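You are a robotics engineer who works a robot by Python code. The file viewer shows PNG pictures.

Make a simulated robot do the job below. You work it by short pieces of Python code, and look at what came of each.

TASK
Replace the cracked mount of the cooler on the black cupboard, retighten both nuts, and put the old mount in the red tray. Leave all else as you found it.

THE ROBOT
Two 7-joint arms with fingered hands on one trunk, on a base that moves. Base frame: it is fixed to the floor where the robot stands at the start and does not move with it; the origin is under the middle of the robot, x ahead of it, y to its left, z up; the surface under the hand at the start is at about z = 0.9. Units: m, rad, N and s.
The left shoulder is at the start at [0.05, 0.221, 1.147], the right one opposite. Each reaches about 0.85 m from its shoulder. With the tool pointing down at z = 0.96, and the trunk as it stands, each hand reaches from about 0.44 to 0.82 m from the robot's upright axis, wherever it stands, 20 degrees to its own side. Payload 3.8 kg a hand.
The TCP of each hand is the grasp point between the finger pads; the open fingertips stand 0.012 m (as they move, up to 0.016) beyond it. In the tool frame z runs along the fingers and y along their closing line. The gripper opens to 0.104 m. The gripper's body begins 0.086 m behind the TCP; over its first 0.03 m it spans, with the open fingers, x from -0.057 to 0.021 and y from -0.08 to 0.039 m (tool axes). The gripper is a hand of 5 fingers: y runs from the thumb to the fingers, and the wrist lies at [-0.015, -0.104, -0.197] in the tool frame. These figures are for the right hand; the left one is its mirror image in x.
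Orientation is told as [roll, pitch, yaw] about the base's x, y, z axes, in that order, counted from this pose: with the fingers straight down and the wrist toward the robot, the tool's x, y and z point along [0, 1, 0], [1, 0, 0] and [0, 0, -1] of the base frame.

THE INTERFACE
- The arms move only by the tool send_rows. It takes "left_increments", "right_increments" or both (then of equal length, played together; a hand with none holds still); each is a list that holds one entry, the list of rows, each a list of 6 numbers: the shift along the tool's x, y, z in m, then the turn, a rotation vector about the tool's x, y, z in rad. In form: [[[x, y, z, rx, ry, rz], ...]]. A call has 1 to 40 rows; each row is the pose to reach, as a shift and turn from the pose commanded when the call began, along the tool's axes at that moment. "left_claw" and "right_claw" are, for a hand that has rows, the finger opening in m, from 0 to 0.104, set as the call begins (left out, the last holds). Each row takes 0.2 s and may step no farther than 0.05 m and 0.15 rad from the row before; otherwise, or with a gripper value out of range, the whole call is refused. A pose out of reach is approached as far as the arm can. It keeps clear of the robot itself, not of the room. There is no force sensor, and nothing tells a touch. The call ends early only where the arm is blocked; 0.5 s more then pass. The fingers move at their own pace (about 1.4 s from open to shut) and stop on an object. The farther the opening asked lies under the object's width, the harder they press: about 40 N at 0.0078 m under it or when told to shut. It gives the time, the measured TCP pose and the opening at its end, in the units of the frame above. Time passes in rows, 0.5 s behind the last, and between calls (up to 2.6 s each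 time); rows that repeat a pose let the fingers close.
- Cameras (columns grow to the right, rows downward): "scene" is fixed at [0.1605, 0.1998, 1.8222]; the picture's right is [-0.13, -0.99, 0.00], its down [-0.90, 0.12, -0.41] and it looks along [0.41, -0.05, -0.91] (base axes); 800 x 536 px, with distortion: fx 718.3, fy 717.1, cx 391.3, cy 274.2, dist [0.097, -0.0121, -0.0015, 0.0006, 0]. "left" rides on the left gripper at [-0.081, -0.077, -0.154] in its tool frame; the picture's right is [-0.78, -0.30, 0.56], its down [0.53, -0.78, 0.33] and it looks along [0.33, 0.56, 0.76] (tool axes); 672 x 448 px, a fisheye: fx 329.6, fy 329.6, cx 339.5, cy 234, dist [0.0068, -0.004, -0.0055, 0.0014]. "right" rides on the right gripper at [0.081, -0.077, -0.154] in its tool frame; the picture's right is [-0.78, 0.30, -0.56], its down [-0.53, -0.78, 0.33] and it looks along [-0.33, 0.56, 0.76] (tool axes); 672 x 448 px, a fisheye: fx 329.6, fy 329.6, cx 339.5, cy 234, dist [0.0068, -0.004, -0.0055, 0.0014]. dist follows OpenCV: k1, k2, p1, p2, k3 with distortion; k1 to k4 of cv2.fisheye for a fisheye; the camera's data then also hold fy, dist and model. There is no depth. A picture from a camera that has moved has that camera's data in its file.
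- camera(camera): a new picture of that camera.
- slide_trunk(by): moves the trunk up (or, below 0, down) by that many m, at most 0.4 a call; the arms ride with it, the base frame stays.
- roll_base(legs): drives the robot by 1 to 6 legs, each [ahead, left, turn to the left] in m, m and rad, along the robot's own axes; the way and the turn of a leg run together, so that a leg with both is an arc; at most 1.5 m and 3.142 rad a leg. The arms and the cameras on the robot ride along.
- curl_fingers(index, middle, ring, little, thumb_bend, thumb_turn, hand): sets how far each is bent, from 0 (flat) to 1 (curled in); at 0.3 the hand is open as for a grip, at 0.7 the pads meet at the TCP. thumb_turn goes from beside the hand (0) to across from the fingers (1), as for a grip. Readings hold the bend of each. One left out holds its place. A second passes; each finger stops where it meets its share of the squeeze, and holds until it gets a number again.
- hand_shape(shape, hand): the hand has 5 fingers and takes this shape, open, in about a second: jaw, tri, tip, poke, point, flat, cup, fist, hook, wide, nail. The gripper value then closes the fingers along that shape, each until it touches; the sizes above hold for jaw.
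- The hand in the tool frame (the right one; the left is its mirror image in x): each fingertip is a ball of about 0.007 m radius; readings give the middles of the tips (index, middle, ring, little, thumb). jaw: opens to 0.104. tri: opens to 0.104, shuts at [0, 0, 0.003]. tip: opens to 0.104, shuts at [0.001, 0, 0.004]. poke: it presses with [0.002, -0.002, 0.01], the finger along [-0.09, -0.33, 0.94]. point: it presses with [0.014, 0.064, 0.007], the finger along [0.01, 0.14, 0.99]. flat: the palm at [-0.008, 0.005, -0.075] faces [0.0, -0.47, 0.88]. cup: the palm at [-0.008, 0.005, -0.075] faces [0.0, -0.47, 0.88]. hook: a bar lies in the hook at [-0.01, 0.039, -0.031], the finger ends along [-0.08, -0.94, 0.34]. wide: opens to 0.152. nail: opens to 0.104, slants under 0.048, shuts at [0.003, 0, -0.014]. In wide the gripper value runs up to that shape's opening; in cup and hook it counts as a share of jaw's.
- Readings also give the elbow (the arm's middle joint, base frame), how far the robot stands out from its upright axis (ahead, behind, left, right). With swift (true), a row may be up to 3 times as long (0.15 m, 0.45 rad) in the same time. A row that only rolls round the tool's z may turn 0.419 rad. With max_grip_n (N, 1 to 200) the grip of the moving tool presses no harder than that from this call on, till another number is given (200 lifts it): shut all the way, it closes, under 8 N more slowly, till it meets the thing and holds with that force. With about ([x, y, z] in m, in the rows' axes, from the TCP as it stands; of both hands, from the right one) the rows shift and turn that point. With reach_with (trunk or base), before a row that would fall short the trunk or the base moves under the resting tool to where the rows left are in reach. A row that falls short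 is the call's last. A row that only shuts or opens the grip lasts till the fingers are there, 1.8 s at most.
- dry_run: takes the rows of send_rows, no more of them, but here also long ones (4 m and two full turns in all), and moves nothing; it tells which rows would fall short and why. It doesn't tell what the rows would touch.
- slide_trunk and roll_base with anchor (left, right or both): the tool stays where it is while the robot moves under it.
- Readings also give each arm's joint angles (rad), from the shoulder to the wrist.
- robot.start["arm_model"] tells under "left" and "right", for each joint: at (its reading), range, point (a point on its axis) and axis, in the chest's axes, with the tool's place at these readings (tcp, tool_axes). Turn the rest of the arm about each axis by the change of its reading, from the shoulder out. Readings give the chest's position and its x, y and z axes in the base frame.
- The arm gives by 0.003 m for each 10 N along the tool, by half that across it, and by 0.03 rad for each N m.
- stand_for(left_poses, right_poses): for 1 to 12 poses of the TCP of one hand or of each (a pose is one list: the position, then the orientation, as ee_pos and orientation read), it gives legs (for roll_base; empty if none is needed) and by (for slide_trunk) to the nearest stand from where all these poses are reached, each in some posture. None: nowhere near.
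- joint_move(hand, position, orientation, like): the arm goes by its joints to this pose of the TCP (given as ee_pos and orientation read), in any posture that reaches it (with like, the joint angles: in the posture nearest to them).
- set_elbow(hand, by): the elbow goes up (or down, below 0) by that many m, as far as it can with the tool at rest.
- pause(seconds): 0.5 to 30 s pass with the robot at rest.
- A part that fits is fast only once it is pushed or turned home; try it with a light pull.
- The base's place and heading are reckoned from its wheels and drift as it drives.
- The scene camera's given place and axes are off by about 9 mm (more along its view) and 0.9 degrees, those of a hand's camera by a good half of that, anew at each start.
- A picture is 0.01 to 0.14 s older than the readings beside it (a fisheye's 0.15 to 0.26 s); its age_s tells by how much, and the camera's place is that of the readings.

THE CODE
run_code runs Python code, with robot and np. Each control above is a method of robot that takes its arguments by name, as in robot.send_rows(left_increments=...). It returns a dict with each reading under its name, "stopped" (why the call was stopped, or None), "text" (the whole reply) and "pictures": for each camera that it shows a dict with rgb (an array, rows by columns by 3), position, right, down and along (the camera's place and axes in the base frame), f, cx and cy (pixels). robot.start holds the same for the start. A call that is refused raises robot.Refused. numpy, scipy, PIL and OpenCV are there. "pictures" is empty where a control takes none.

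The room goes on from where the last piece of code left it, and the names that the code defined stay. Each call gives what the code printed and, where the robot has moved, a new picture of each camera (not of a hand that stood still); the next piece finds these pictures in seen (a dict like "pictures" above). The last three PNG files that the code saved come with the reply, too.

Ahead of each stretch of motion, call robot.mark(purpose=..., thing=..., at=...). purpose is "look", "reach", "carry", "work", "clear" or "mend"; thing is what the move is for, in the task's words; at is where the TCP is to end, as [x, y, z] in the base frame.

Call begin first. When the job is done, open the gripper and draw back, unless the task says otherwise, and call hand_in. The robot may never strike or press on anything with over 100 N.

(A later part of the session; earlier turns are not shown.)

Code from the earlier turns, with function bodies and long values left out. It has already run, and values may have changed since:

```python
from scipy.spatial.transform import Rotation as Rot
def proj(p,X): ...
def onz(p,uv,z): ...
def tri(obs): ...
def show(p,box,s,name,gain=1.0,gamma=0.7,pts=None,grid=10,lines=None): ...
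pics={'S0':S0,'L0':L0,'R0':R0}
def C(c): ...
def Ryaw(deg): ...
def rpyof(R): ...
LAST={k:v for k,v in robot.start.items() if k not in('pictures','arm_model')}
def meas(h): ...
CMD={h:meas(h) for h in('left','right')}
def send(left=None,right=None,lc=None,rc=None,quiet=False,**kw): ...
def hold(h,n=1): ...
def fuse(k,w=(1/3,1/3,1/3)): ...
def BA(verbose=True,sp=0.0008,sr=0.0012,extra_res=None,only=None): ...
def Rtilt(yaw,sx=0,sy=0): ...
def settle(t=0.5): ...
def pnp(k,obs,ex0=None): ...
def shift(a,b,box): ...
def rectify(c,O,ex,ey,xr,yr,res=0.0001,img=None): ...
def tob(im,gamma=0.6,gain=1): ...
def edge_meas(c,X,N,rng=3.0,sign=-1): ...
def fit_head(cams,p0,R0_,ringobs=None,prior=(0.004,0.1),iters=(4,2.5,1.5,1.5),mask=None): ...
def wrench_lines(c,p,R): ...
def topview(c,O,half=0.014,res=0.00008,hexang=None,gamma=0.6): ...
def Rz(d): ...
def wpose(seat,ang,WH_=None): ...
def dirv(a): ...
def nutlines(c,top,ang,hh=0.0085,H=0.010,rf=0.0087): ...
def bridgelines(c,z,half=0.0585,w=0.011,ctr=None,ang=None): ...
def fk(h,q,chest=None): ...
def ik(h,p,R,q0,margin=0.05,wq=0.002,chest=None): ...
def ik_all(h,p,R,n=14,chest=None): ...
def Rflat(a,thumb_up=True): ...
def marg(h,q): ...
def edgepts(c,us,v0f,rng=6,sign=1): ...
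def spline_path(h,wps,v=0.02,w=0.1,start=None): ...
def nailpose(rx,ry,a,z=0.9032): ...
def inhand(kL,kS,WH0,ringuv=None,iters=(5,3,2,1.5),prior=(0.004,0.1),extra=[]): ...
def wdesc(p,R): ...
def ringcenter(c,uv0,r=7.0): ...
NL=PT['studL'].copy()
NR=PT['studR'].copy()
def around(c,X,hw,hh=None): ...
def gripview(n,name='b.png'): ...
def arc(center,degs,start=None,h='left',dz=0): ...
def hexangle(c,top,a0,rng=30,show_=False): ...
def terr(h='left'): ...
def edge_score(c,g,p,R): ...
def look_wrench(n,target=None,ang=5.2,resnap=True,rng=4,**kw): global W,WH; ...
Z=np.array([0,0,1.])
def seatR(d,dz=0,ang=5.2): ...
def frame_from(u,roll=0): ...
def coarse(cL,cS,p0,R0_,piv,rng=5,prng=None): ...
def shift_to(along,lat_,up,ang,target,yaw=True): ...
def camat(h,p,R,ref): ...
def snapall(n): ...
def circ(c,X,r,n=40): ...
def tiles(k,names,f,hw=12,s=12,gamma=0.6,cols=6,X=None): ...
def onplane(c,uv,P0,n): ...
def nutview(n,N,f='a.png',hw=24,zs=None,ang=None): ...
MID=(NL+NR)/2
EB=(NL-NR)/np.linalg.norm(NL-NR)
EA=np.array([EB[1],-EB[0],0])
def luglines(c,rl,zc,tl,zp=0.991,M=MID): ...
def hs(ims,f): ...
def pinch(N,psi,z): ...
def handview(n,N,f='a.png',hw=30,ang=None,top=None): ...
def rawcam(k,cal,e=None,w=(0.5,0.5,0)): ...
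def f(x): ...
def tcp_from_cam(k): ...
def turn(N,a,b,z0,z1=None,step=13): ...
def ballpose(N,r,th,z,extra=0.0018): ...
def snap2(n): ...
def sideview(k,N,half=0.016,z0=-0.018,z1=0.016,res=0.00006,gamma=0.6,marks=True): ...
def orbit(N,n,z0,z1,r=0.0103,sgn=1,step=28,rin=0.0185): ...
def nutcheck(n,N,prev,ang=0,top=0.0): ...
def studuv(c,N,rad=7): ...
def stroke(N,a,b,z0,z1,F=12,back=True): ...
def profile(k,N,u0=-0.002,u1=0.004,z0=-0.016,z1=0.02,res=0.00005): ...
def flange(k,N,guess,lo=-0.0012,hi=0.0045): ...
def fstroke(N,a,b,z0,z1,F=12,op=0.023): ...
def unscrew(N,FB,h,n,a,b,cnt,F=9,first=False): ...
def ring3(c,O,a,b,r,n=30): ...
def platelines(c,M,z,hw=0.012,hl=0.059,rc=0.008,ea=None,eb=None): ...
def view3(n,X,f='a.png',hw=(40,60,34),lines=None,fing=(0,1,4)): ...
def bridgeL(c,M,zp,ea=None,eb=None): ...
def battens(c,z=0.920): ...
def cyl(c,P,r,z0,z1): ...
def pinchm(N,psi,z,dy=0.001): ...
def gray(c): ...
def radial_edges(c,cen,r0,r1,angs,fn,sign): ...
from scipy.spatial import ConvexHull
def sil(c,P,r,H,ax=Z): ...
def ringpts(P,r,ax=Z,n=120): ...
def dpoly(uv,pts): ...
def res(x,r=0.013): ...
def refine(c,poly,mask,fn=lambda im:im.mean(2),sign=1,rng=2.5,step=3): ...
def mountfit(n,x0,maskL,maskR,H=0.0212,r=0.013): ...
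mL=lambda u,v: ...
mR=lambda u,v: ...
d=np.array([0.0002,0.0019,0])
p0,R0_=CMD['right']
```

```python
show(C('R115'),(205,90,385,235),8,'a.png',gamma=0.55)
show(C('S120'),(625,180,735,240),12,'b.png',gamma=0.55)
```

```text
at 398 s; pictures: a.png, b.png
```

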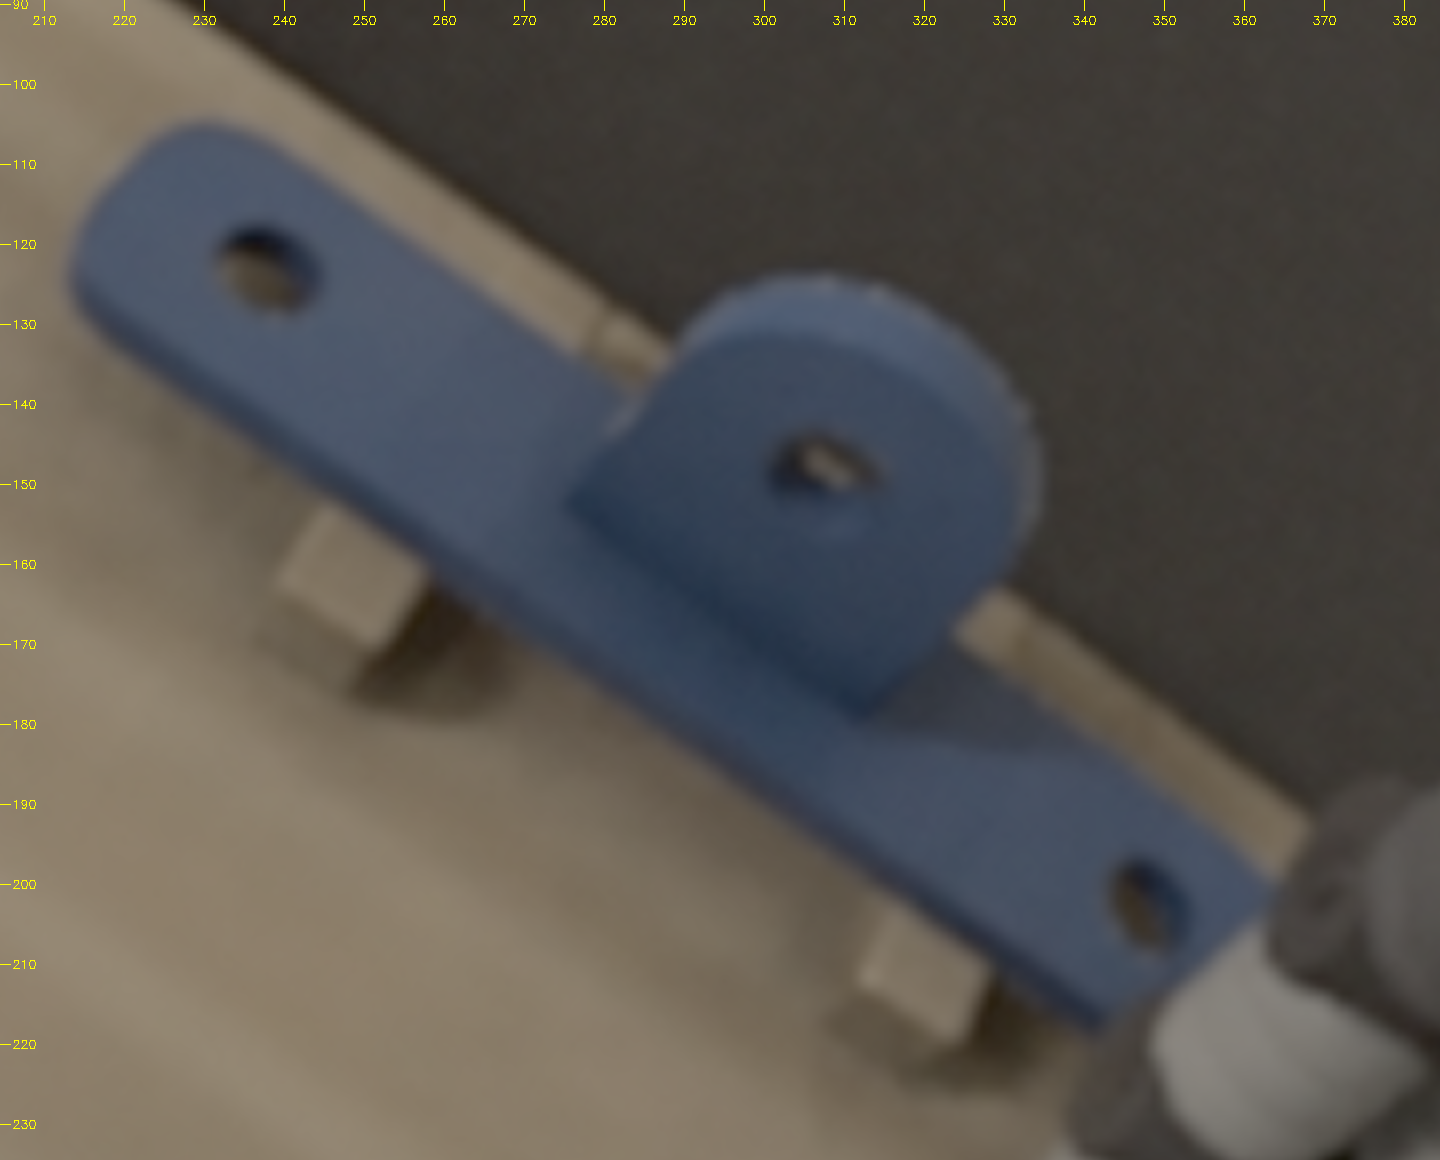

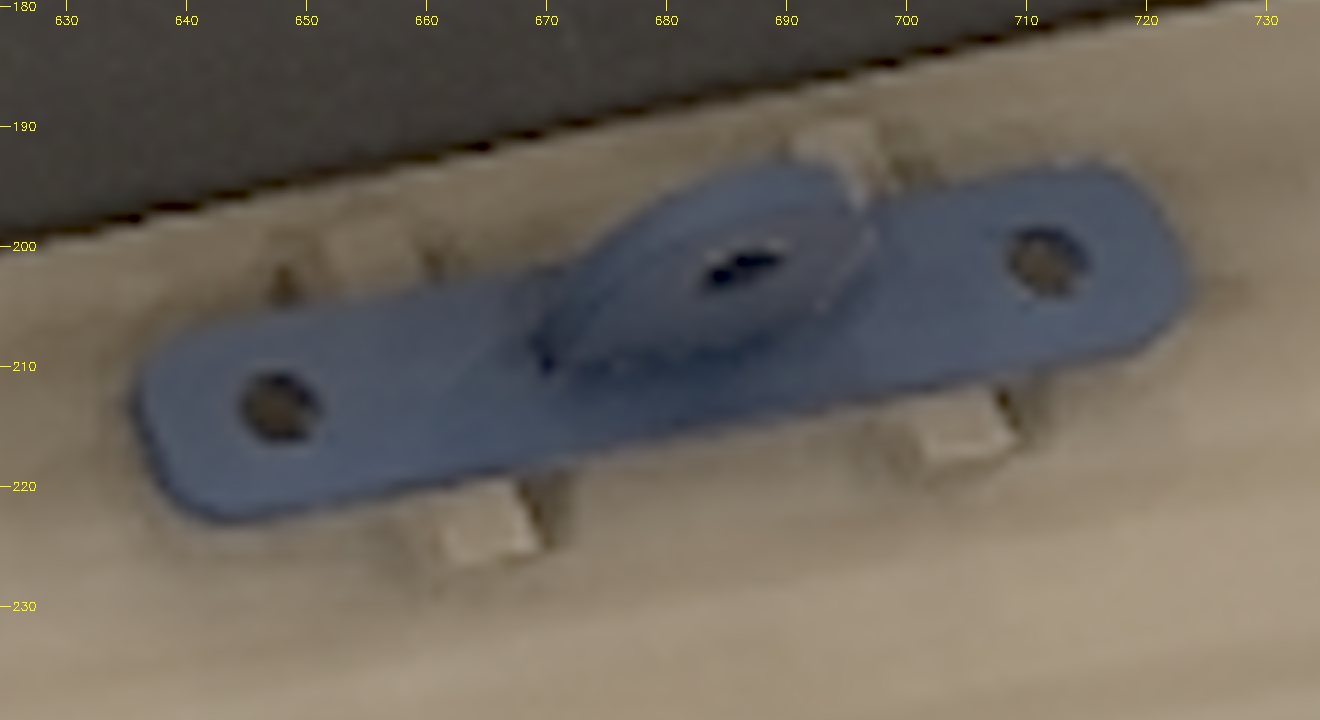

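```python
hR=[(238.0,123.2),(348.0,202.5)];hS=[(647.8,213.5),(711.7,201.3)]
for z in(0.925,0.927):
    for k,h in(('R115',hR),('S120',hS)):
        a,b=[onz(C(k),u,z) for u in h];d=a-b
        print(z,k,np.round((a+b)/2,4),'len',round(np.linalg.norm(d),4),'dir',round(np.degrees(np.arctan2(d[1],d[0]))-90,2))
print([tri([(C('R115'),hR[i]),(C('S120'),hS[i])]) for i in(0,1)])
print(np.linalg.norm(NL-NR))
show(C('R104'),(230,190,450,380),5,'a.png',gamma=0.55)
show(C('R105'),(230,190,450,380),5,'b.png',gamma=0.55)
for k in('R103','R104','R105','R106','R107'): print(k,np.round(pics[k]['meas'][0],4),np.round(np.degrees(rpyof(pics[k]['meas'][1])),1),np.round(np.array(pics[k]['tips'])[[0,1,4]],4).tolist())
```

```text
0.925 R115 [ 0.598  -0.2488  0.925 ] len 0.0889 dir 4.83
0.925 S120 [ 0.6001 -0.2511  0.925 ] len 0.0904 dir 4.61
0.927 R115 [ 0.5962 -0.2487  0.927 ] len 0.0878 dir 4.83
0.927 S120 [ 0.5991 -0.2501  0.927 ] len 0.0902 dir 4.61
[(array([ 0.59502953, -0.20501122,  0.92568233]), [array([ 1.6, -0.8]), array([-0.3,  0.8])]), (array([ 0.6023546 , -0.29417446,  0.92581505]), [array([ 2.2, -0.1]), array([-0.9,  0.7])])]
0.08973837327832493
R103 [0.5376 0.0319 1.0172] [-0.2  0.2  5.2] [[0.0093, 0.0203, 0.0044], [-0.009, 0.0199, 0.0048], [-0.0001, -0.02, 0.0027]]
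R104 [0.5373 0.0325 1.0159] [-0.2  0.2  5.2] [[0.0084, 0.0063, 0.002], [-0.0085, 0.0075, 0.0043], [0.0004, -0.0098, 0.0021]]
R105 [0.5377 0.033  1.0386] [-0.3  0.2  5.2] [[0.0095, 0.0071, 0.0037], [-0.0084, 0.0057, 0.0042], [0.0004, -0.0098, 0.0021]]
R106 [ 0.6006 -0.2535  0.9597] [0.  0.2 7.4] [[0.0095, 0.0071, 0.0037], [-0.0084, 0.0057, 0.0042], [-0.0004, -0.0101, 0.0022]]
R107 [ 0.6011 -0.2503  0.9517] [0.  0.2 7.4] [[0.0095, 0.0071, 0.0037], [-0.0084, 0.0057, 0.0042], [-0.0004, -0.0101, 0.0022]]
at 398 s; pictures: a.png, b.png
```

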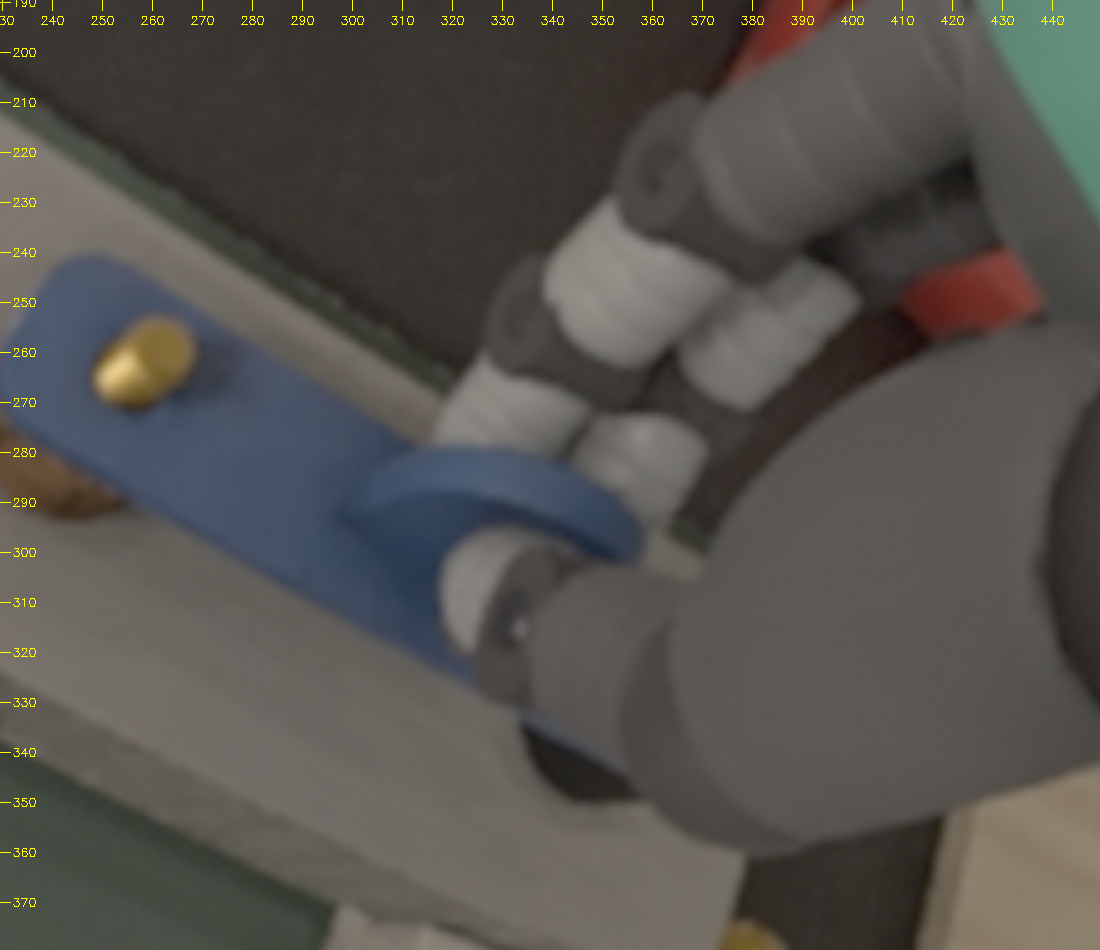

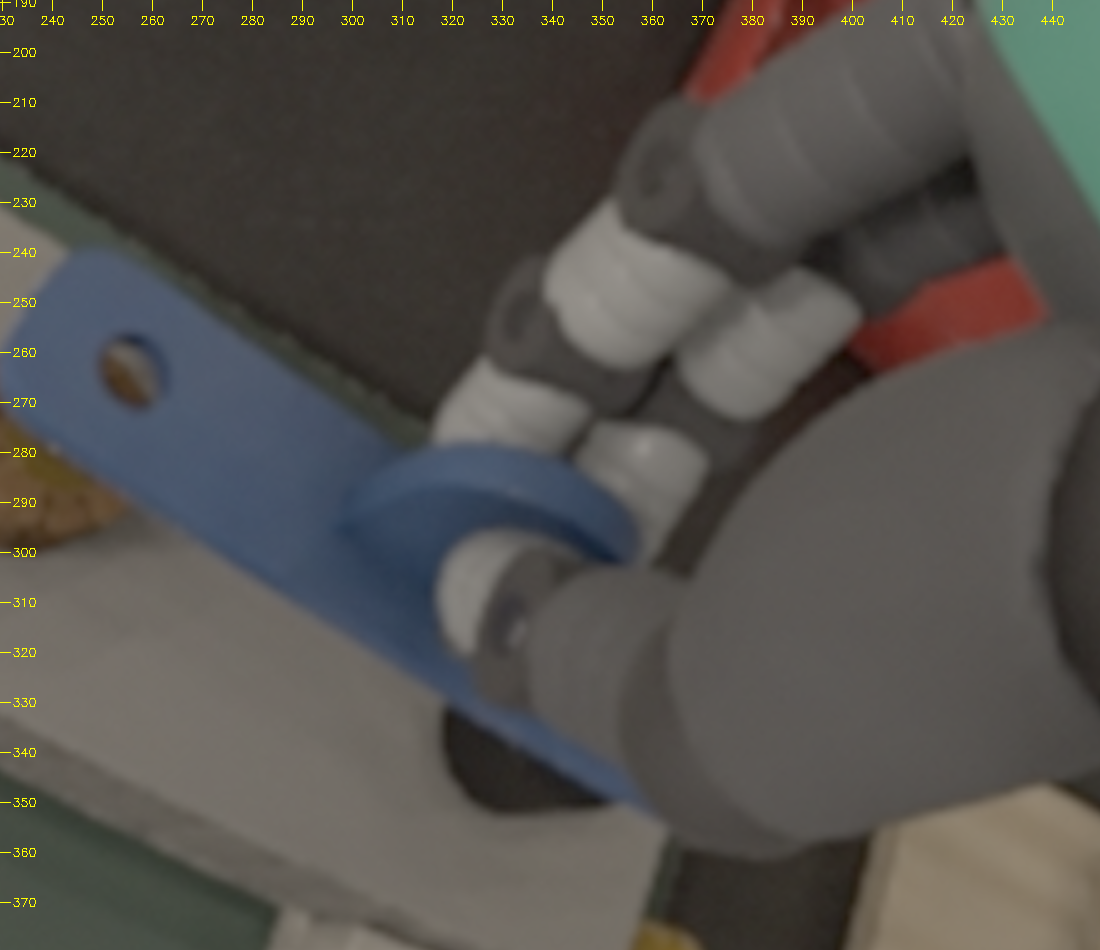

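```python
p0,R0_=CMD['right']
BT3=np.array([0.6005,-0.2495]);GB3=pinch(BT3,7.0,0.9450)
robot.mark(purpose='clear',thing='new mount',at=[float(x) for x in p0+0.05*Z])
r=send(right=[(p0+0.002*Z,R0_),(p0+0.003*Z,R0_)]+[(p0+dz*Z+[-0.001,0,0],R0_) for dz in(0.008,0.02,0.036)],rc=0.034)
snap2(121)
view3(121,np.r_[NL[:2],0.98],'b.png',hw=(30,40,34),lines=lambda c:cyl(c,NL,0.013,0.9632,0.985)+cyl(c,NL,0.004,0.9632,1.0008)[1:])
p0,R0_=CMD['right']
wps=[(p0+[0.001,-0.008,0.018],R0_),(np.array([0.553,-0.02,1.04]),Ryaw(5.5)),(np.array([0.585,-0.17,1.025]),Ryaw(6.5)),(GB3[0]+[0,0.008,0.042],GB3[1]),(GB3[0]+0.02*Z,GB3[1]),GB3]
ps=spline_path('right',wps,v=0.028)
for p,R in ps: print(np.round(p,4))
robot.mark(purpose='reach',thing='bridge',at=[float(x) for x in GB3[0]])
r=send(right=ps);settle(0.5)
snap2(122)
Mb=np.array([0.599,-0.2495,0.925])
view3(122,Mb+0.015*Z,'a.png',hw=(30,70,50),lines=lambda c:[platelines(c,Mb,0.9255,hl=0.06,ea=dirv(4.7),eb=dirv(94.7))]+luglines(c,0.015,0.945,0.006,0.9255,Mb))
print(np.round(meas('right')[0],4))
```

```text
t=399.9 right cmd [0.5349 0.0809 1.0111] [0. 0. 5.] err mm [-2.1 -2.9  2.3] deg [ 0.12 -0.05  0.04] grip 0.0346
[0.5351 0.0788 1.0181]
[0.5363 0.07   1.0303]
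[0.5399 0.0486 1.0353]
[0.5451 0.0205 1.0385]
[ 0.5508 -0.0088  1.0399]
[ 0.556  -0.035   1.0398]
[ 0.5613 -0.0611  1.0387]
[ 0.5668 -0.0872  1.0367]
[ 0.5724 -0.1132  1.0338]
[ 0.578  -0.1387  1.0303]
[ 0.5836 -0.1636  1.0262]
[ 0.5898 -0.189   1.0203]
[ 0.5969 -0.2153  1.0097]
[ 0.6013 -0.236   0.9954]
[ 0.6016 -0.2476  0.9735]
[ 0.6016 -0.2481  0.9549]
[ 0.6016 -0.2481  0.9486]
t=403.7 right cmd [ 0.6016 -0.2481  0.9486] [0. 0. 7.] err mm [-0.4 -2.5  1.6] deg [-0.2   0.21  0.05] grip 0.0349
[ 0.6012 -0.2507  0.9506]
at 404 s; pictures: scene, right, b.png, a.png
```

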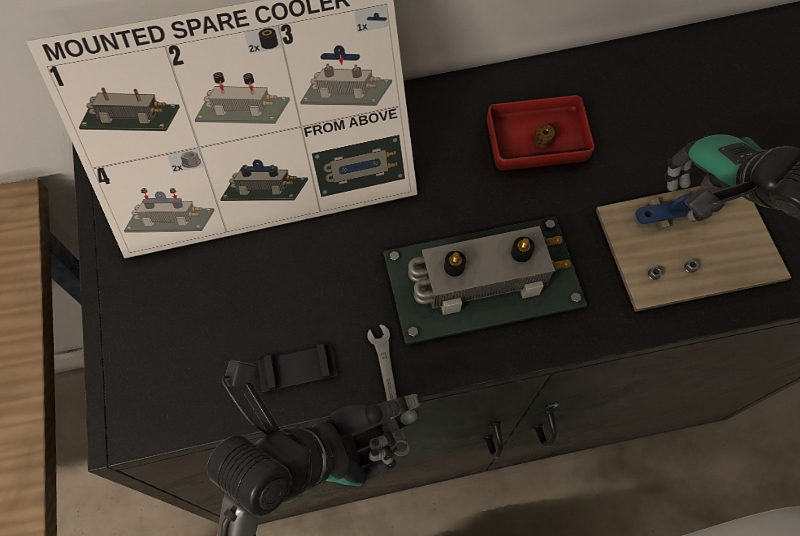

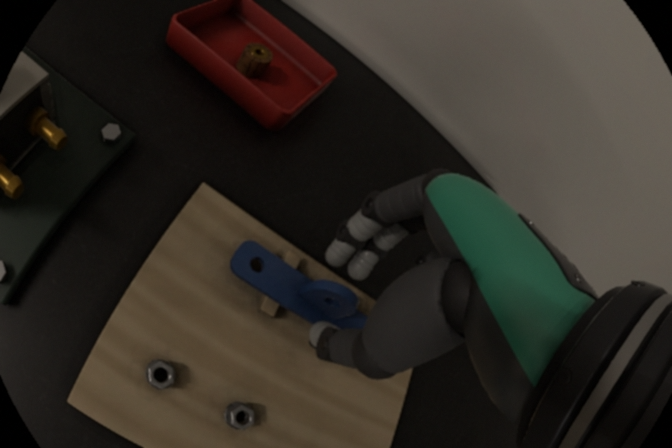

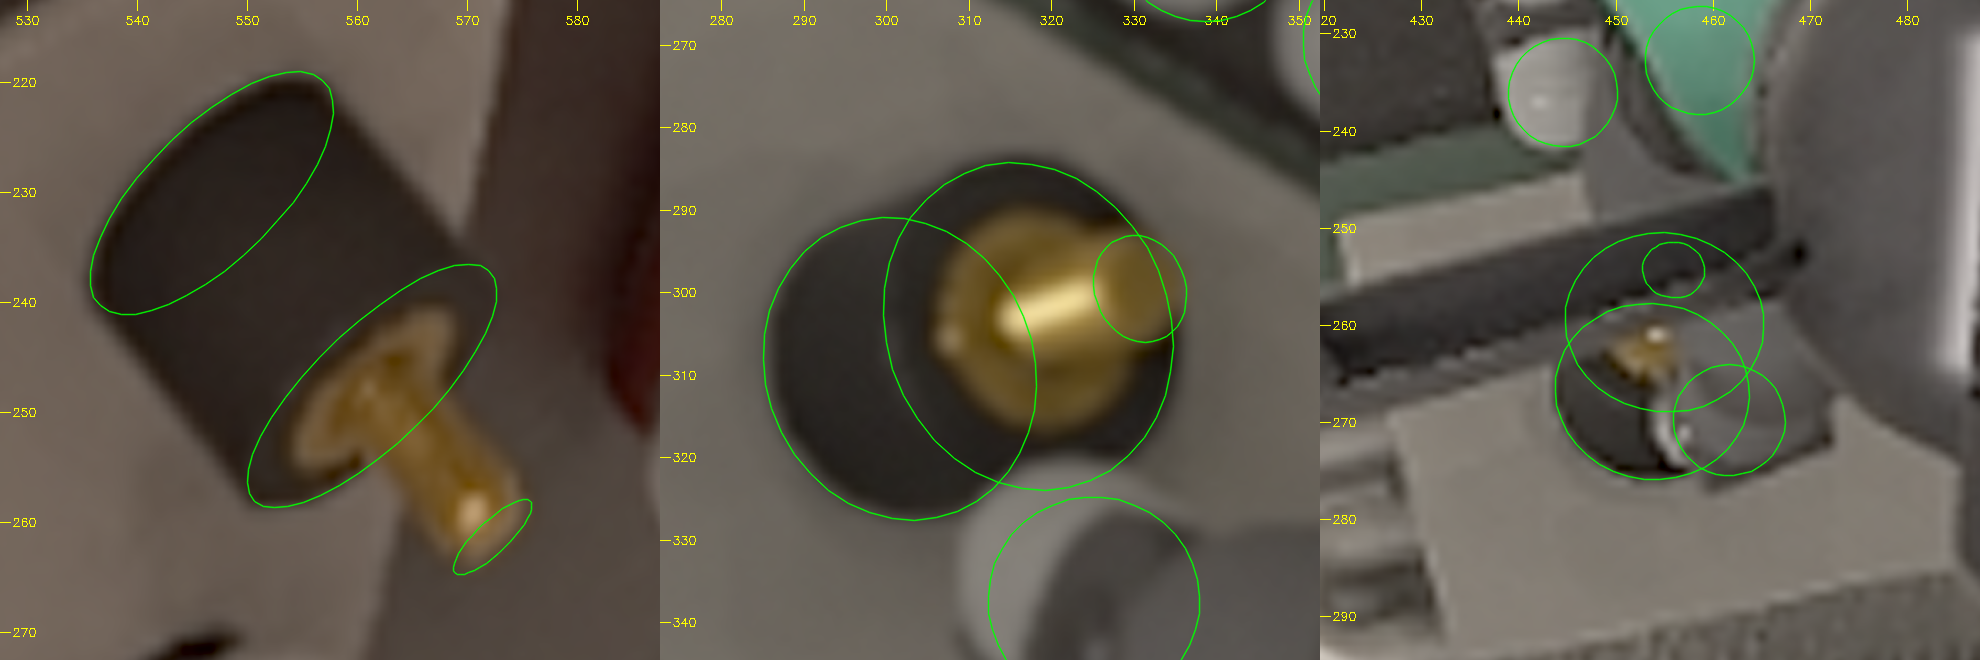

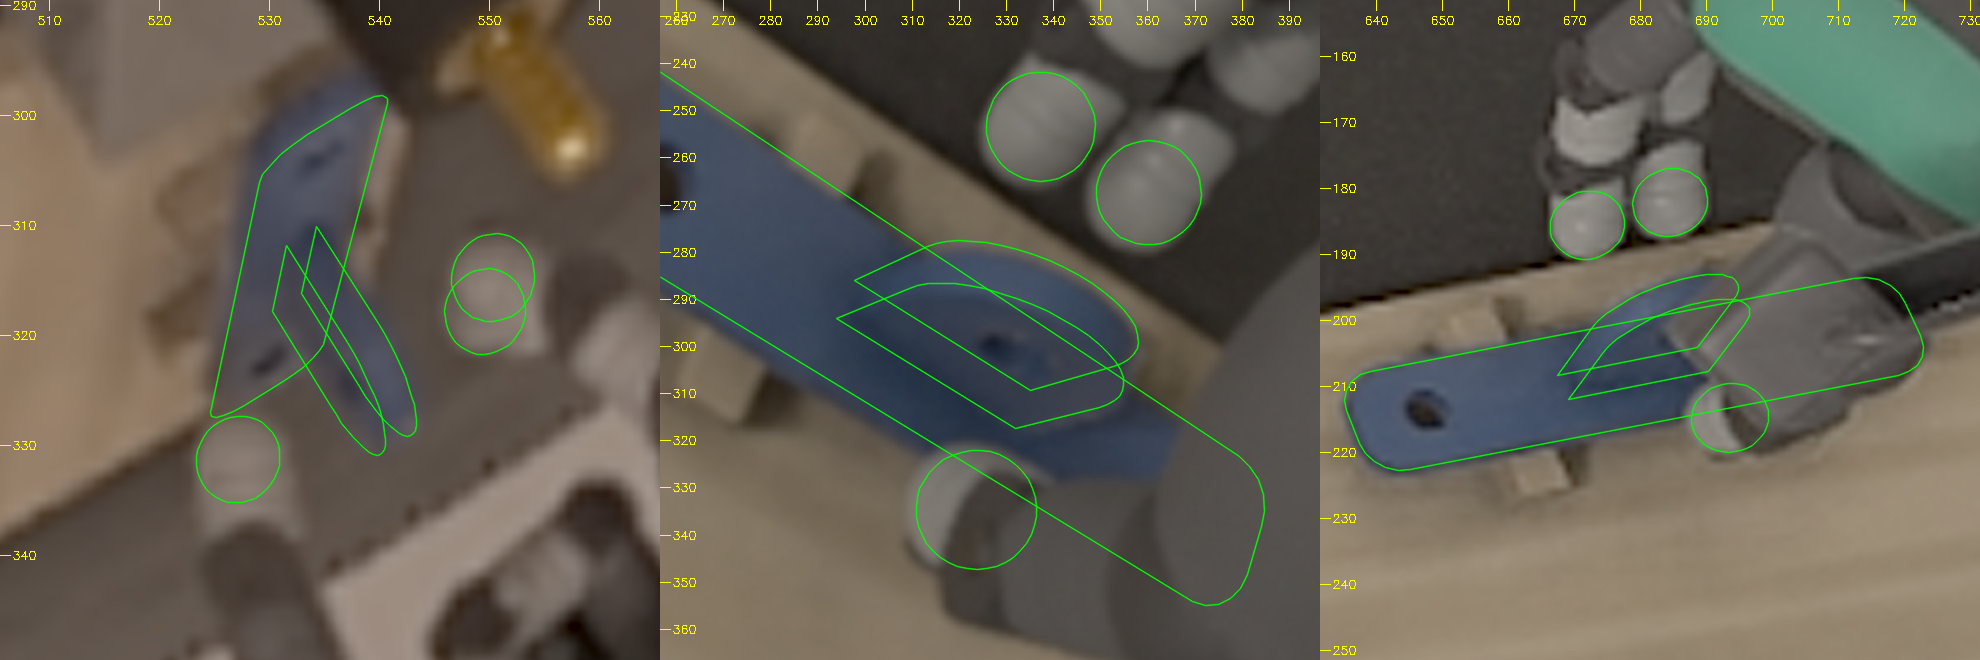

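```python
r=send(right=hold('right',1),rc=0.0,max_grip_n=10)
print(np.round(np.array(LAST['right_fingertips'])[[0,1,4]],4).tolist())
snap2(123)
show(C('R123'),(230,190,450,380),5,'a.png',gamma=0.55,pts=[(255.5,263.5)])
```

```text
t=406.1 right cmd [ 0.6016 -0.2481  0.9486] [0. 0. 7.] err mm [-0.4 -2.4  2. ] deg [-0.2   0.21  0.05] grip 0.0022
[[0.009, 0.0071, 0.004], [-0.0096, 0.0055, 0.0038], [0.0003, -0.0107, 0.0032]]
at 406 s; pictures: scene, right, a.png
```

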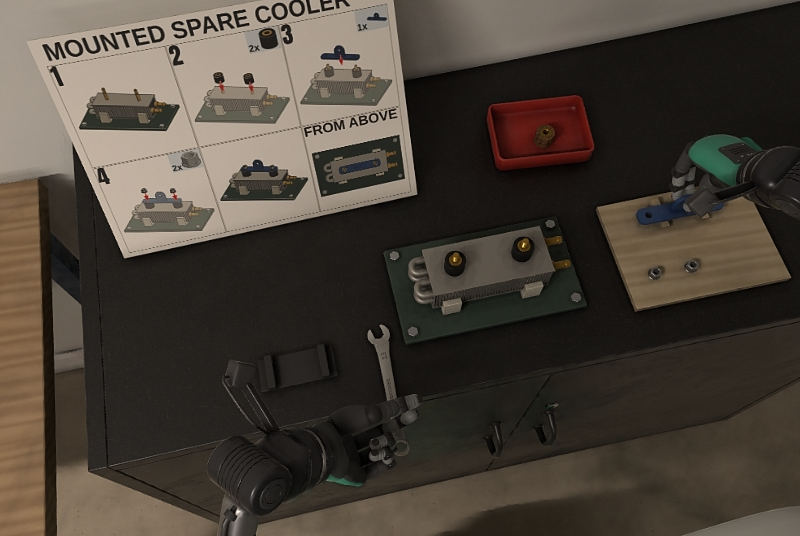

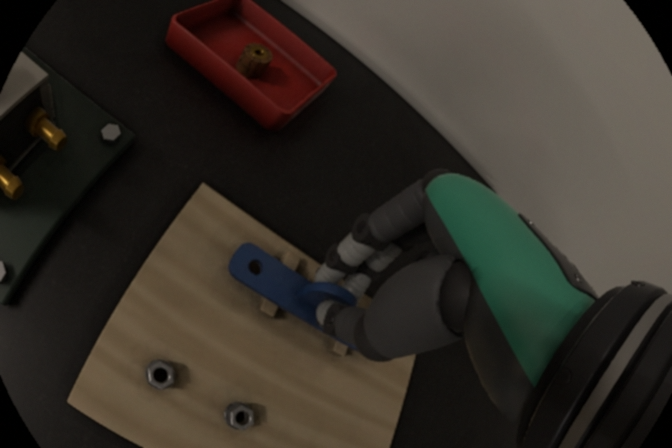

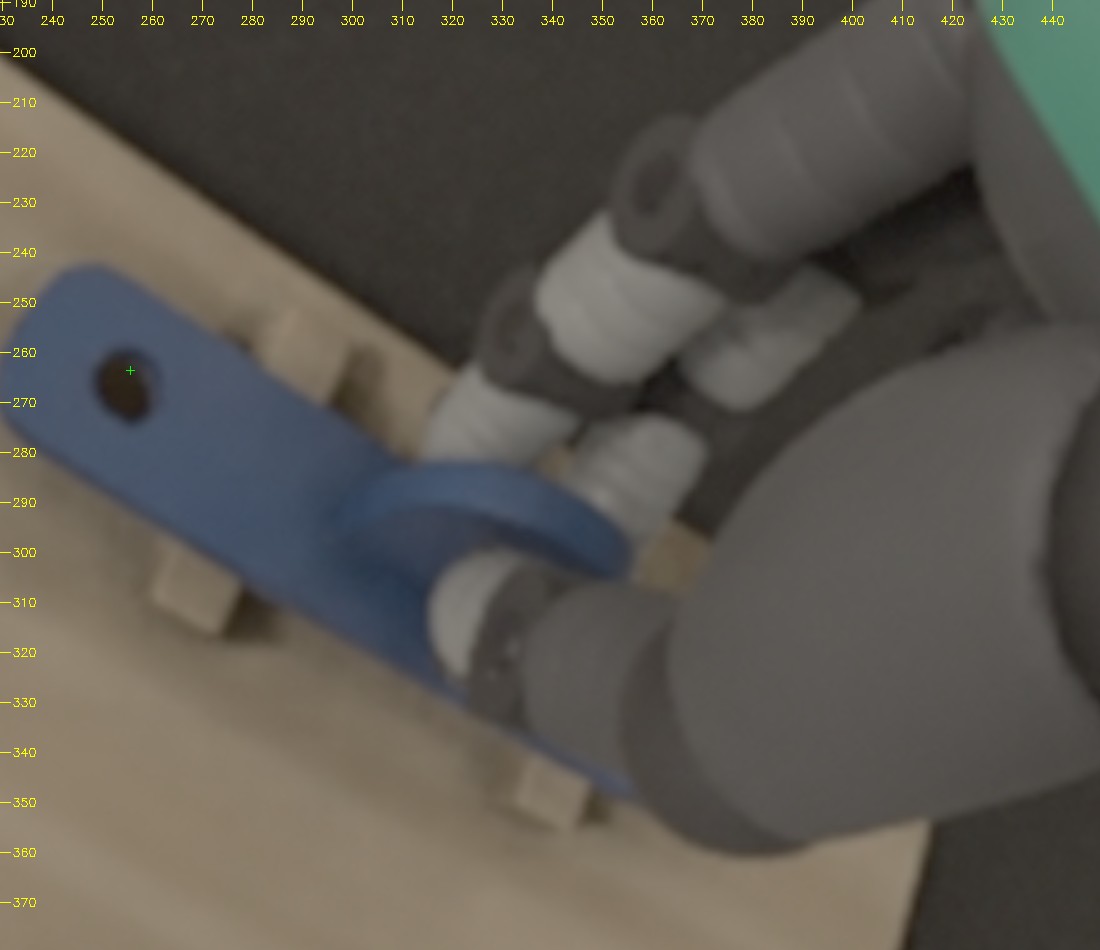

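```python
p0,R0_=CMD['right']
HB=(np.array([0.5405,0.0345,1.0362]),Ryaw(7.3))
wps=[(p0+[-0.001,0.002,0.035],R0_),(np.array([0.585,-0.20,1.035]),R0_),(np.array([0.555,-0.10,1.056]),HB[1]),(HB[0]+[0.001,-0.035,0.018],HB[1]),(HB[0]+[0,-0.005,0.006],HB[1]),HB]
ps=spline_path('right',wps,v=0.025)
for p,R in ps: print(np.round(p,4))
robot.mark(purpose='carry',thing='bridge onto both studs',at=[float(x) for x in HB[0]-0.021*Z])
r=send(right=ps);settle(0.5)
print(np.round(np.array(LAST['right_fingertips'])[[0,1,4]],4).tolist())
snap2(124)
def holes(c,M,zp,ea=EA,eb=EB,r=0.0046): return [ring3(c,np.r_[M[:2],zp]+s*0.0449*eb,ea,eb,r) for s in(1,-1)]
def studs(c): return [ring3(c,N,EA,EB,0.004) for N in(NL,NR)]
view3(124,MID+0.01*Z,'a.png',hw=(55,95,60),lines=lambda c:[platelines(c,MID,1.0118,hl=0.06)]+holes(c,MID,1.0118)+studs(c),fing=())
```

```text
[ 0.6016 -0.248   0.9547]
[ 0.6011 -0.2472  0.972 ]
[ 0.5996 -0.2434  0.9932]
[ 0.5947 -0.2294  1.0135]
[ 0.5882 -0.2099  1.0297]
[ 0.582  -0.191   1.0386]
[ 0.5749 -0.1701  1.0454]
[ 0.5674 -0.1473  1.0509]
[ 0.5605 -0.1237  1.0546]
[ 0.5551 -0.1003  1.056 ]
[ 0.5508 -0.0771  1.0559]
[ 0.547  -0.0533  1.0557]
[ 0.5439 -0.0295  1.0552]
[ 0.5418 -0.0062  1.0544]
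[0.5408 0.0169 1.0496]
[0.5405 0.031  1.0408]
[0.5405 0.0345 1.0362]
t=409.9 right cmd [0.5405 0.0345 1.0362] [0.  0.  7.3] err mm [-1.6 -1.8  2. ] deg [0.11 0.07 0.26] grip 0.0002
[[0.0082, 0.008, 0.0039], [-0.0089, 0.0048, 0.0045], [0.0005, -0.0102, 0.0028]]
at 410 s; pictures: scene, right, a.png
```

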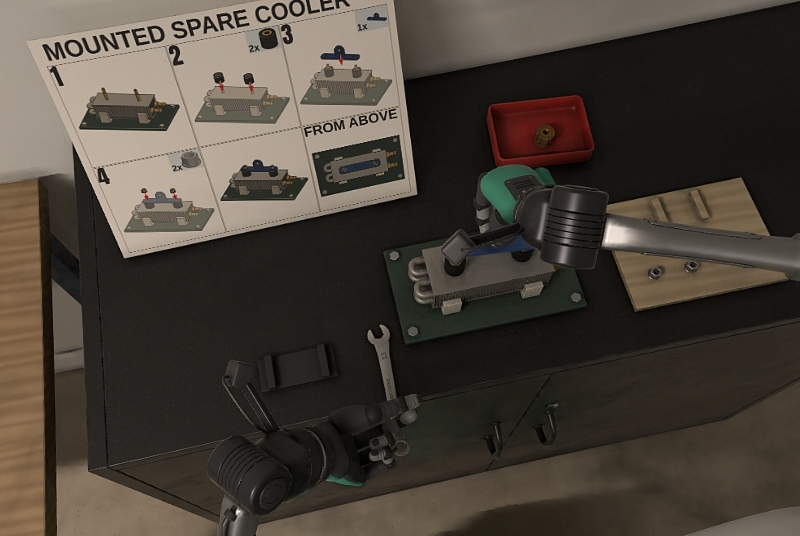

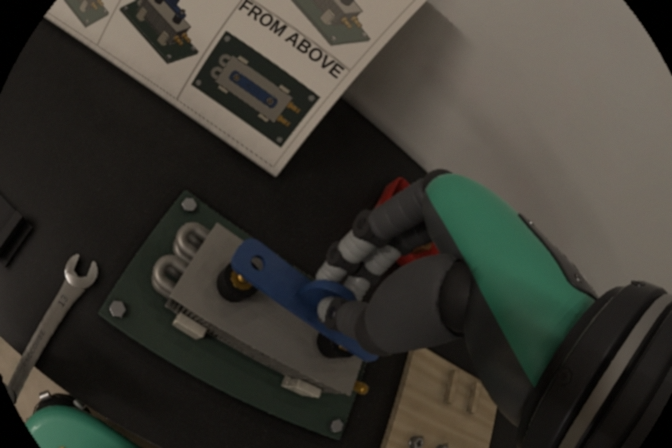

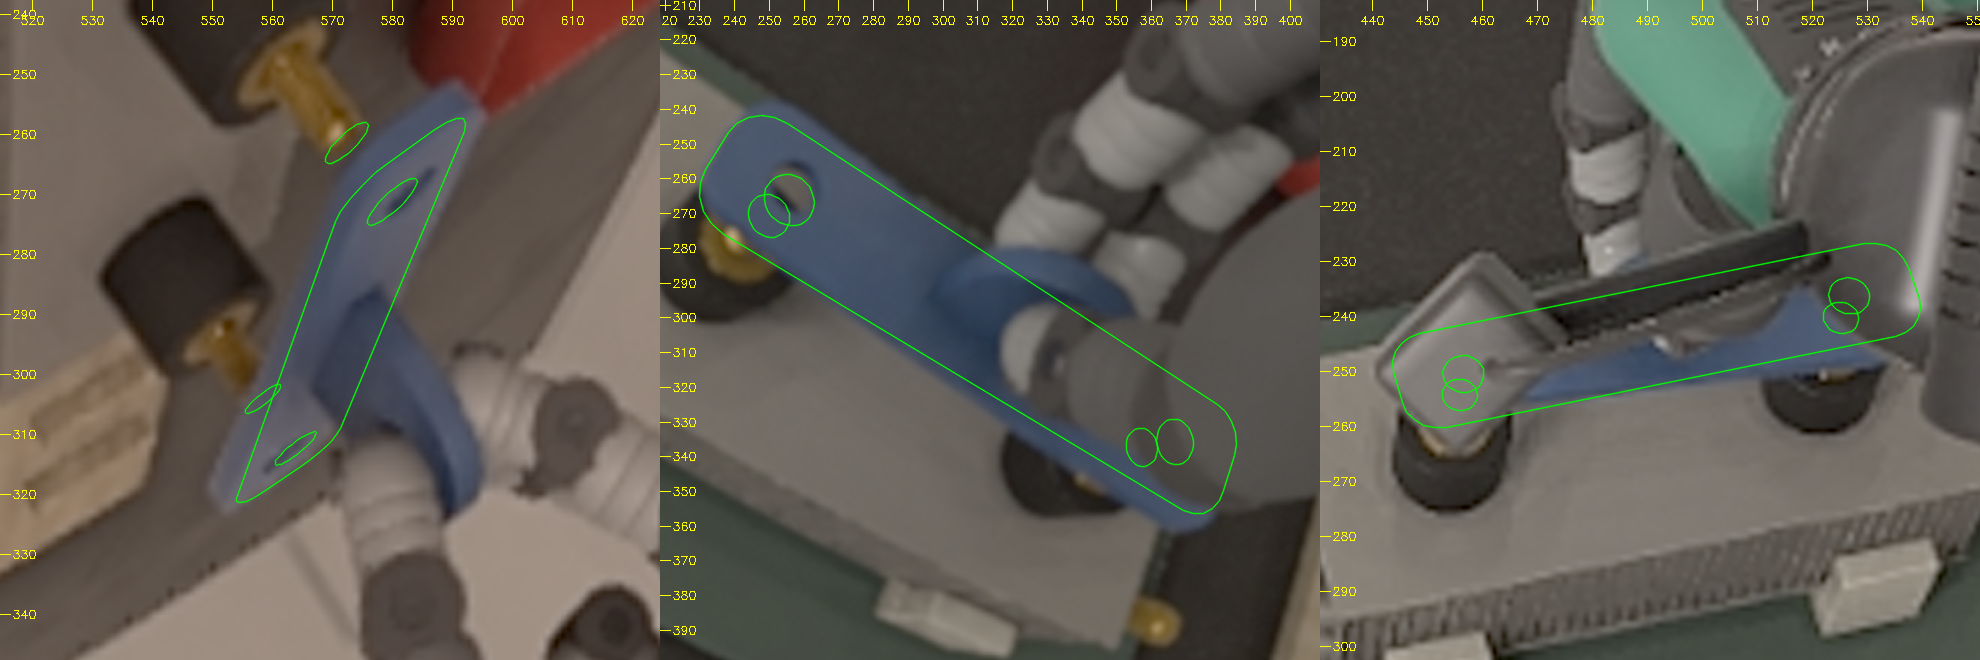

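```python
def rrect(hw,hl,rc,n=8):
    P=[]
    for sa,sb,a0 in((1,1,0),(-1,1,90),(-1,-1,180),(1,-1,270)):
        for t in np.radians(a0+np.linspace(0,90,n)): P.append((sa*(hw-rc)+rc*np.cos(t),sb*(hl-rc)+rc*np.sin(t)))
    return np.array(P)
BP=dict(hw=0.012,hl=0.060,rc=0.008,th=0.006,hr=0.0045)
def bpose(x): return x[:3],Rot.from_euler('xyz',x[3:6],degrees=True).as_matrix()
def bsil(c,x,B=BP):
    p,R=bpose(x);Q=rrect(B['hw'],B['hl'],B['rc'])
    uv=proj(c,np.r_[p+np.c_[Q,0*Q[:,0]]@R.T,p+np.c_[Q,0*Q[:,0]-B['th']]@R.T]);return uv
def bhole(c,x,s,B=BP,z=0):
    p,R=bpose(x);return ring3(c,p+R@np.array([0,s*0.045,z]),R[:,0],R[:,1],B['hr'])
def bhull(c,x,B=BP):
    uv=bsil(c,x,B);return uv[ConvexHull(uv).vertices]
x0=np.r_[MID[:2],0.991,0,0,5.4]
ims=[]
for k,hw in(('L104',55),('R104',95)):
    c=C(k);H_=bhull(c,x0);ims.append(show(c,around(c,np.r_[MID[:2],0.99],hw),480/hw,None,gamma=0.6,lines=[np.r_[H_,H_[:1]],bhole(c,x0,1),bhole(c,x0,-1)]))
hs(ims,'a.png')
ims=[]
for k,hw in(('L124',45),('R124',90)):
    c=C(k);ims.append(show(c,around(c,np.r_[MID[:2],1.01],hw),480/hw,None,gamma=0.6))
hs(ims,'b.png')
```

```text
at 410 s; pictures: a.png, b.png
```

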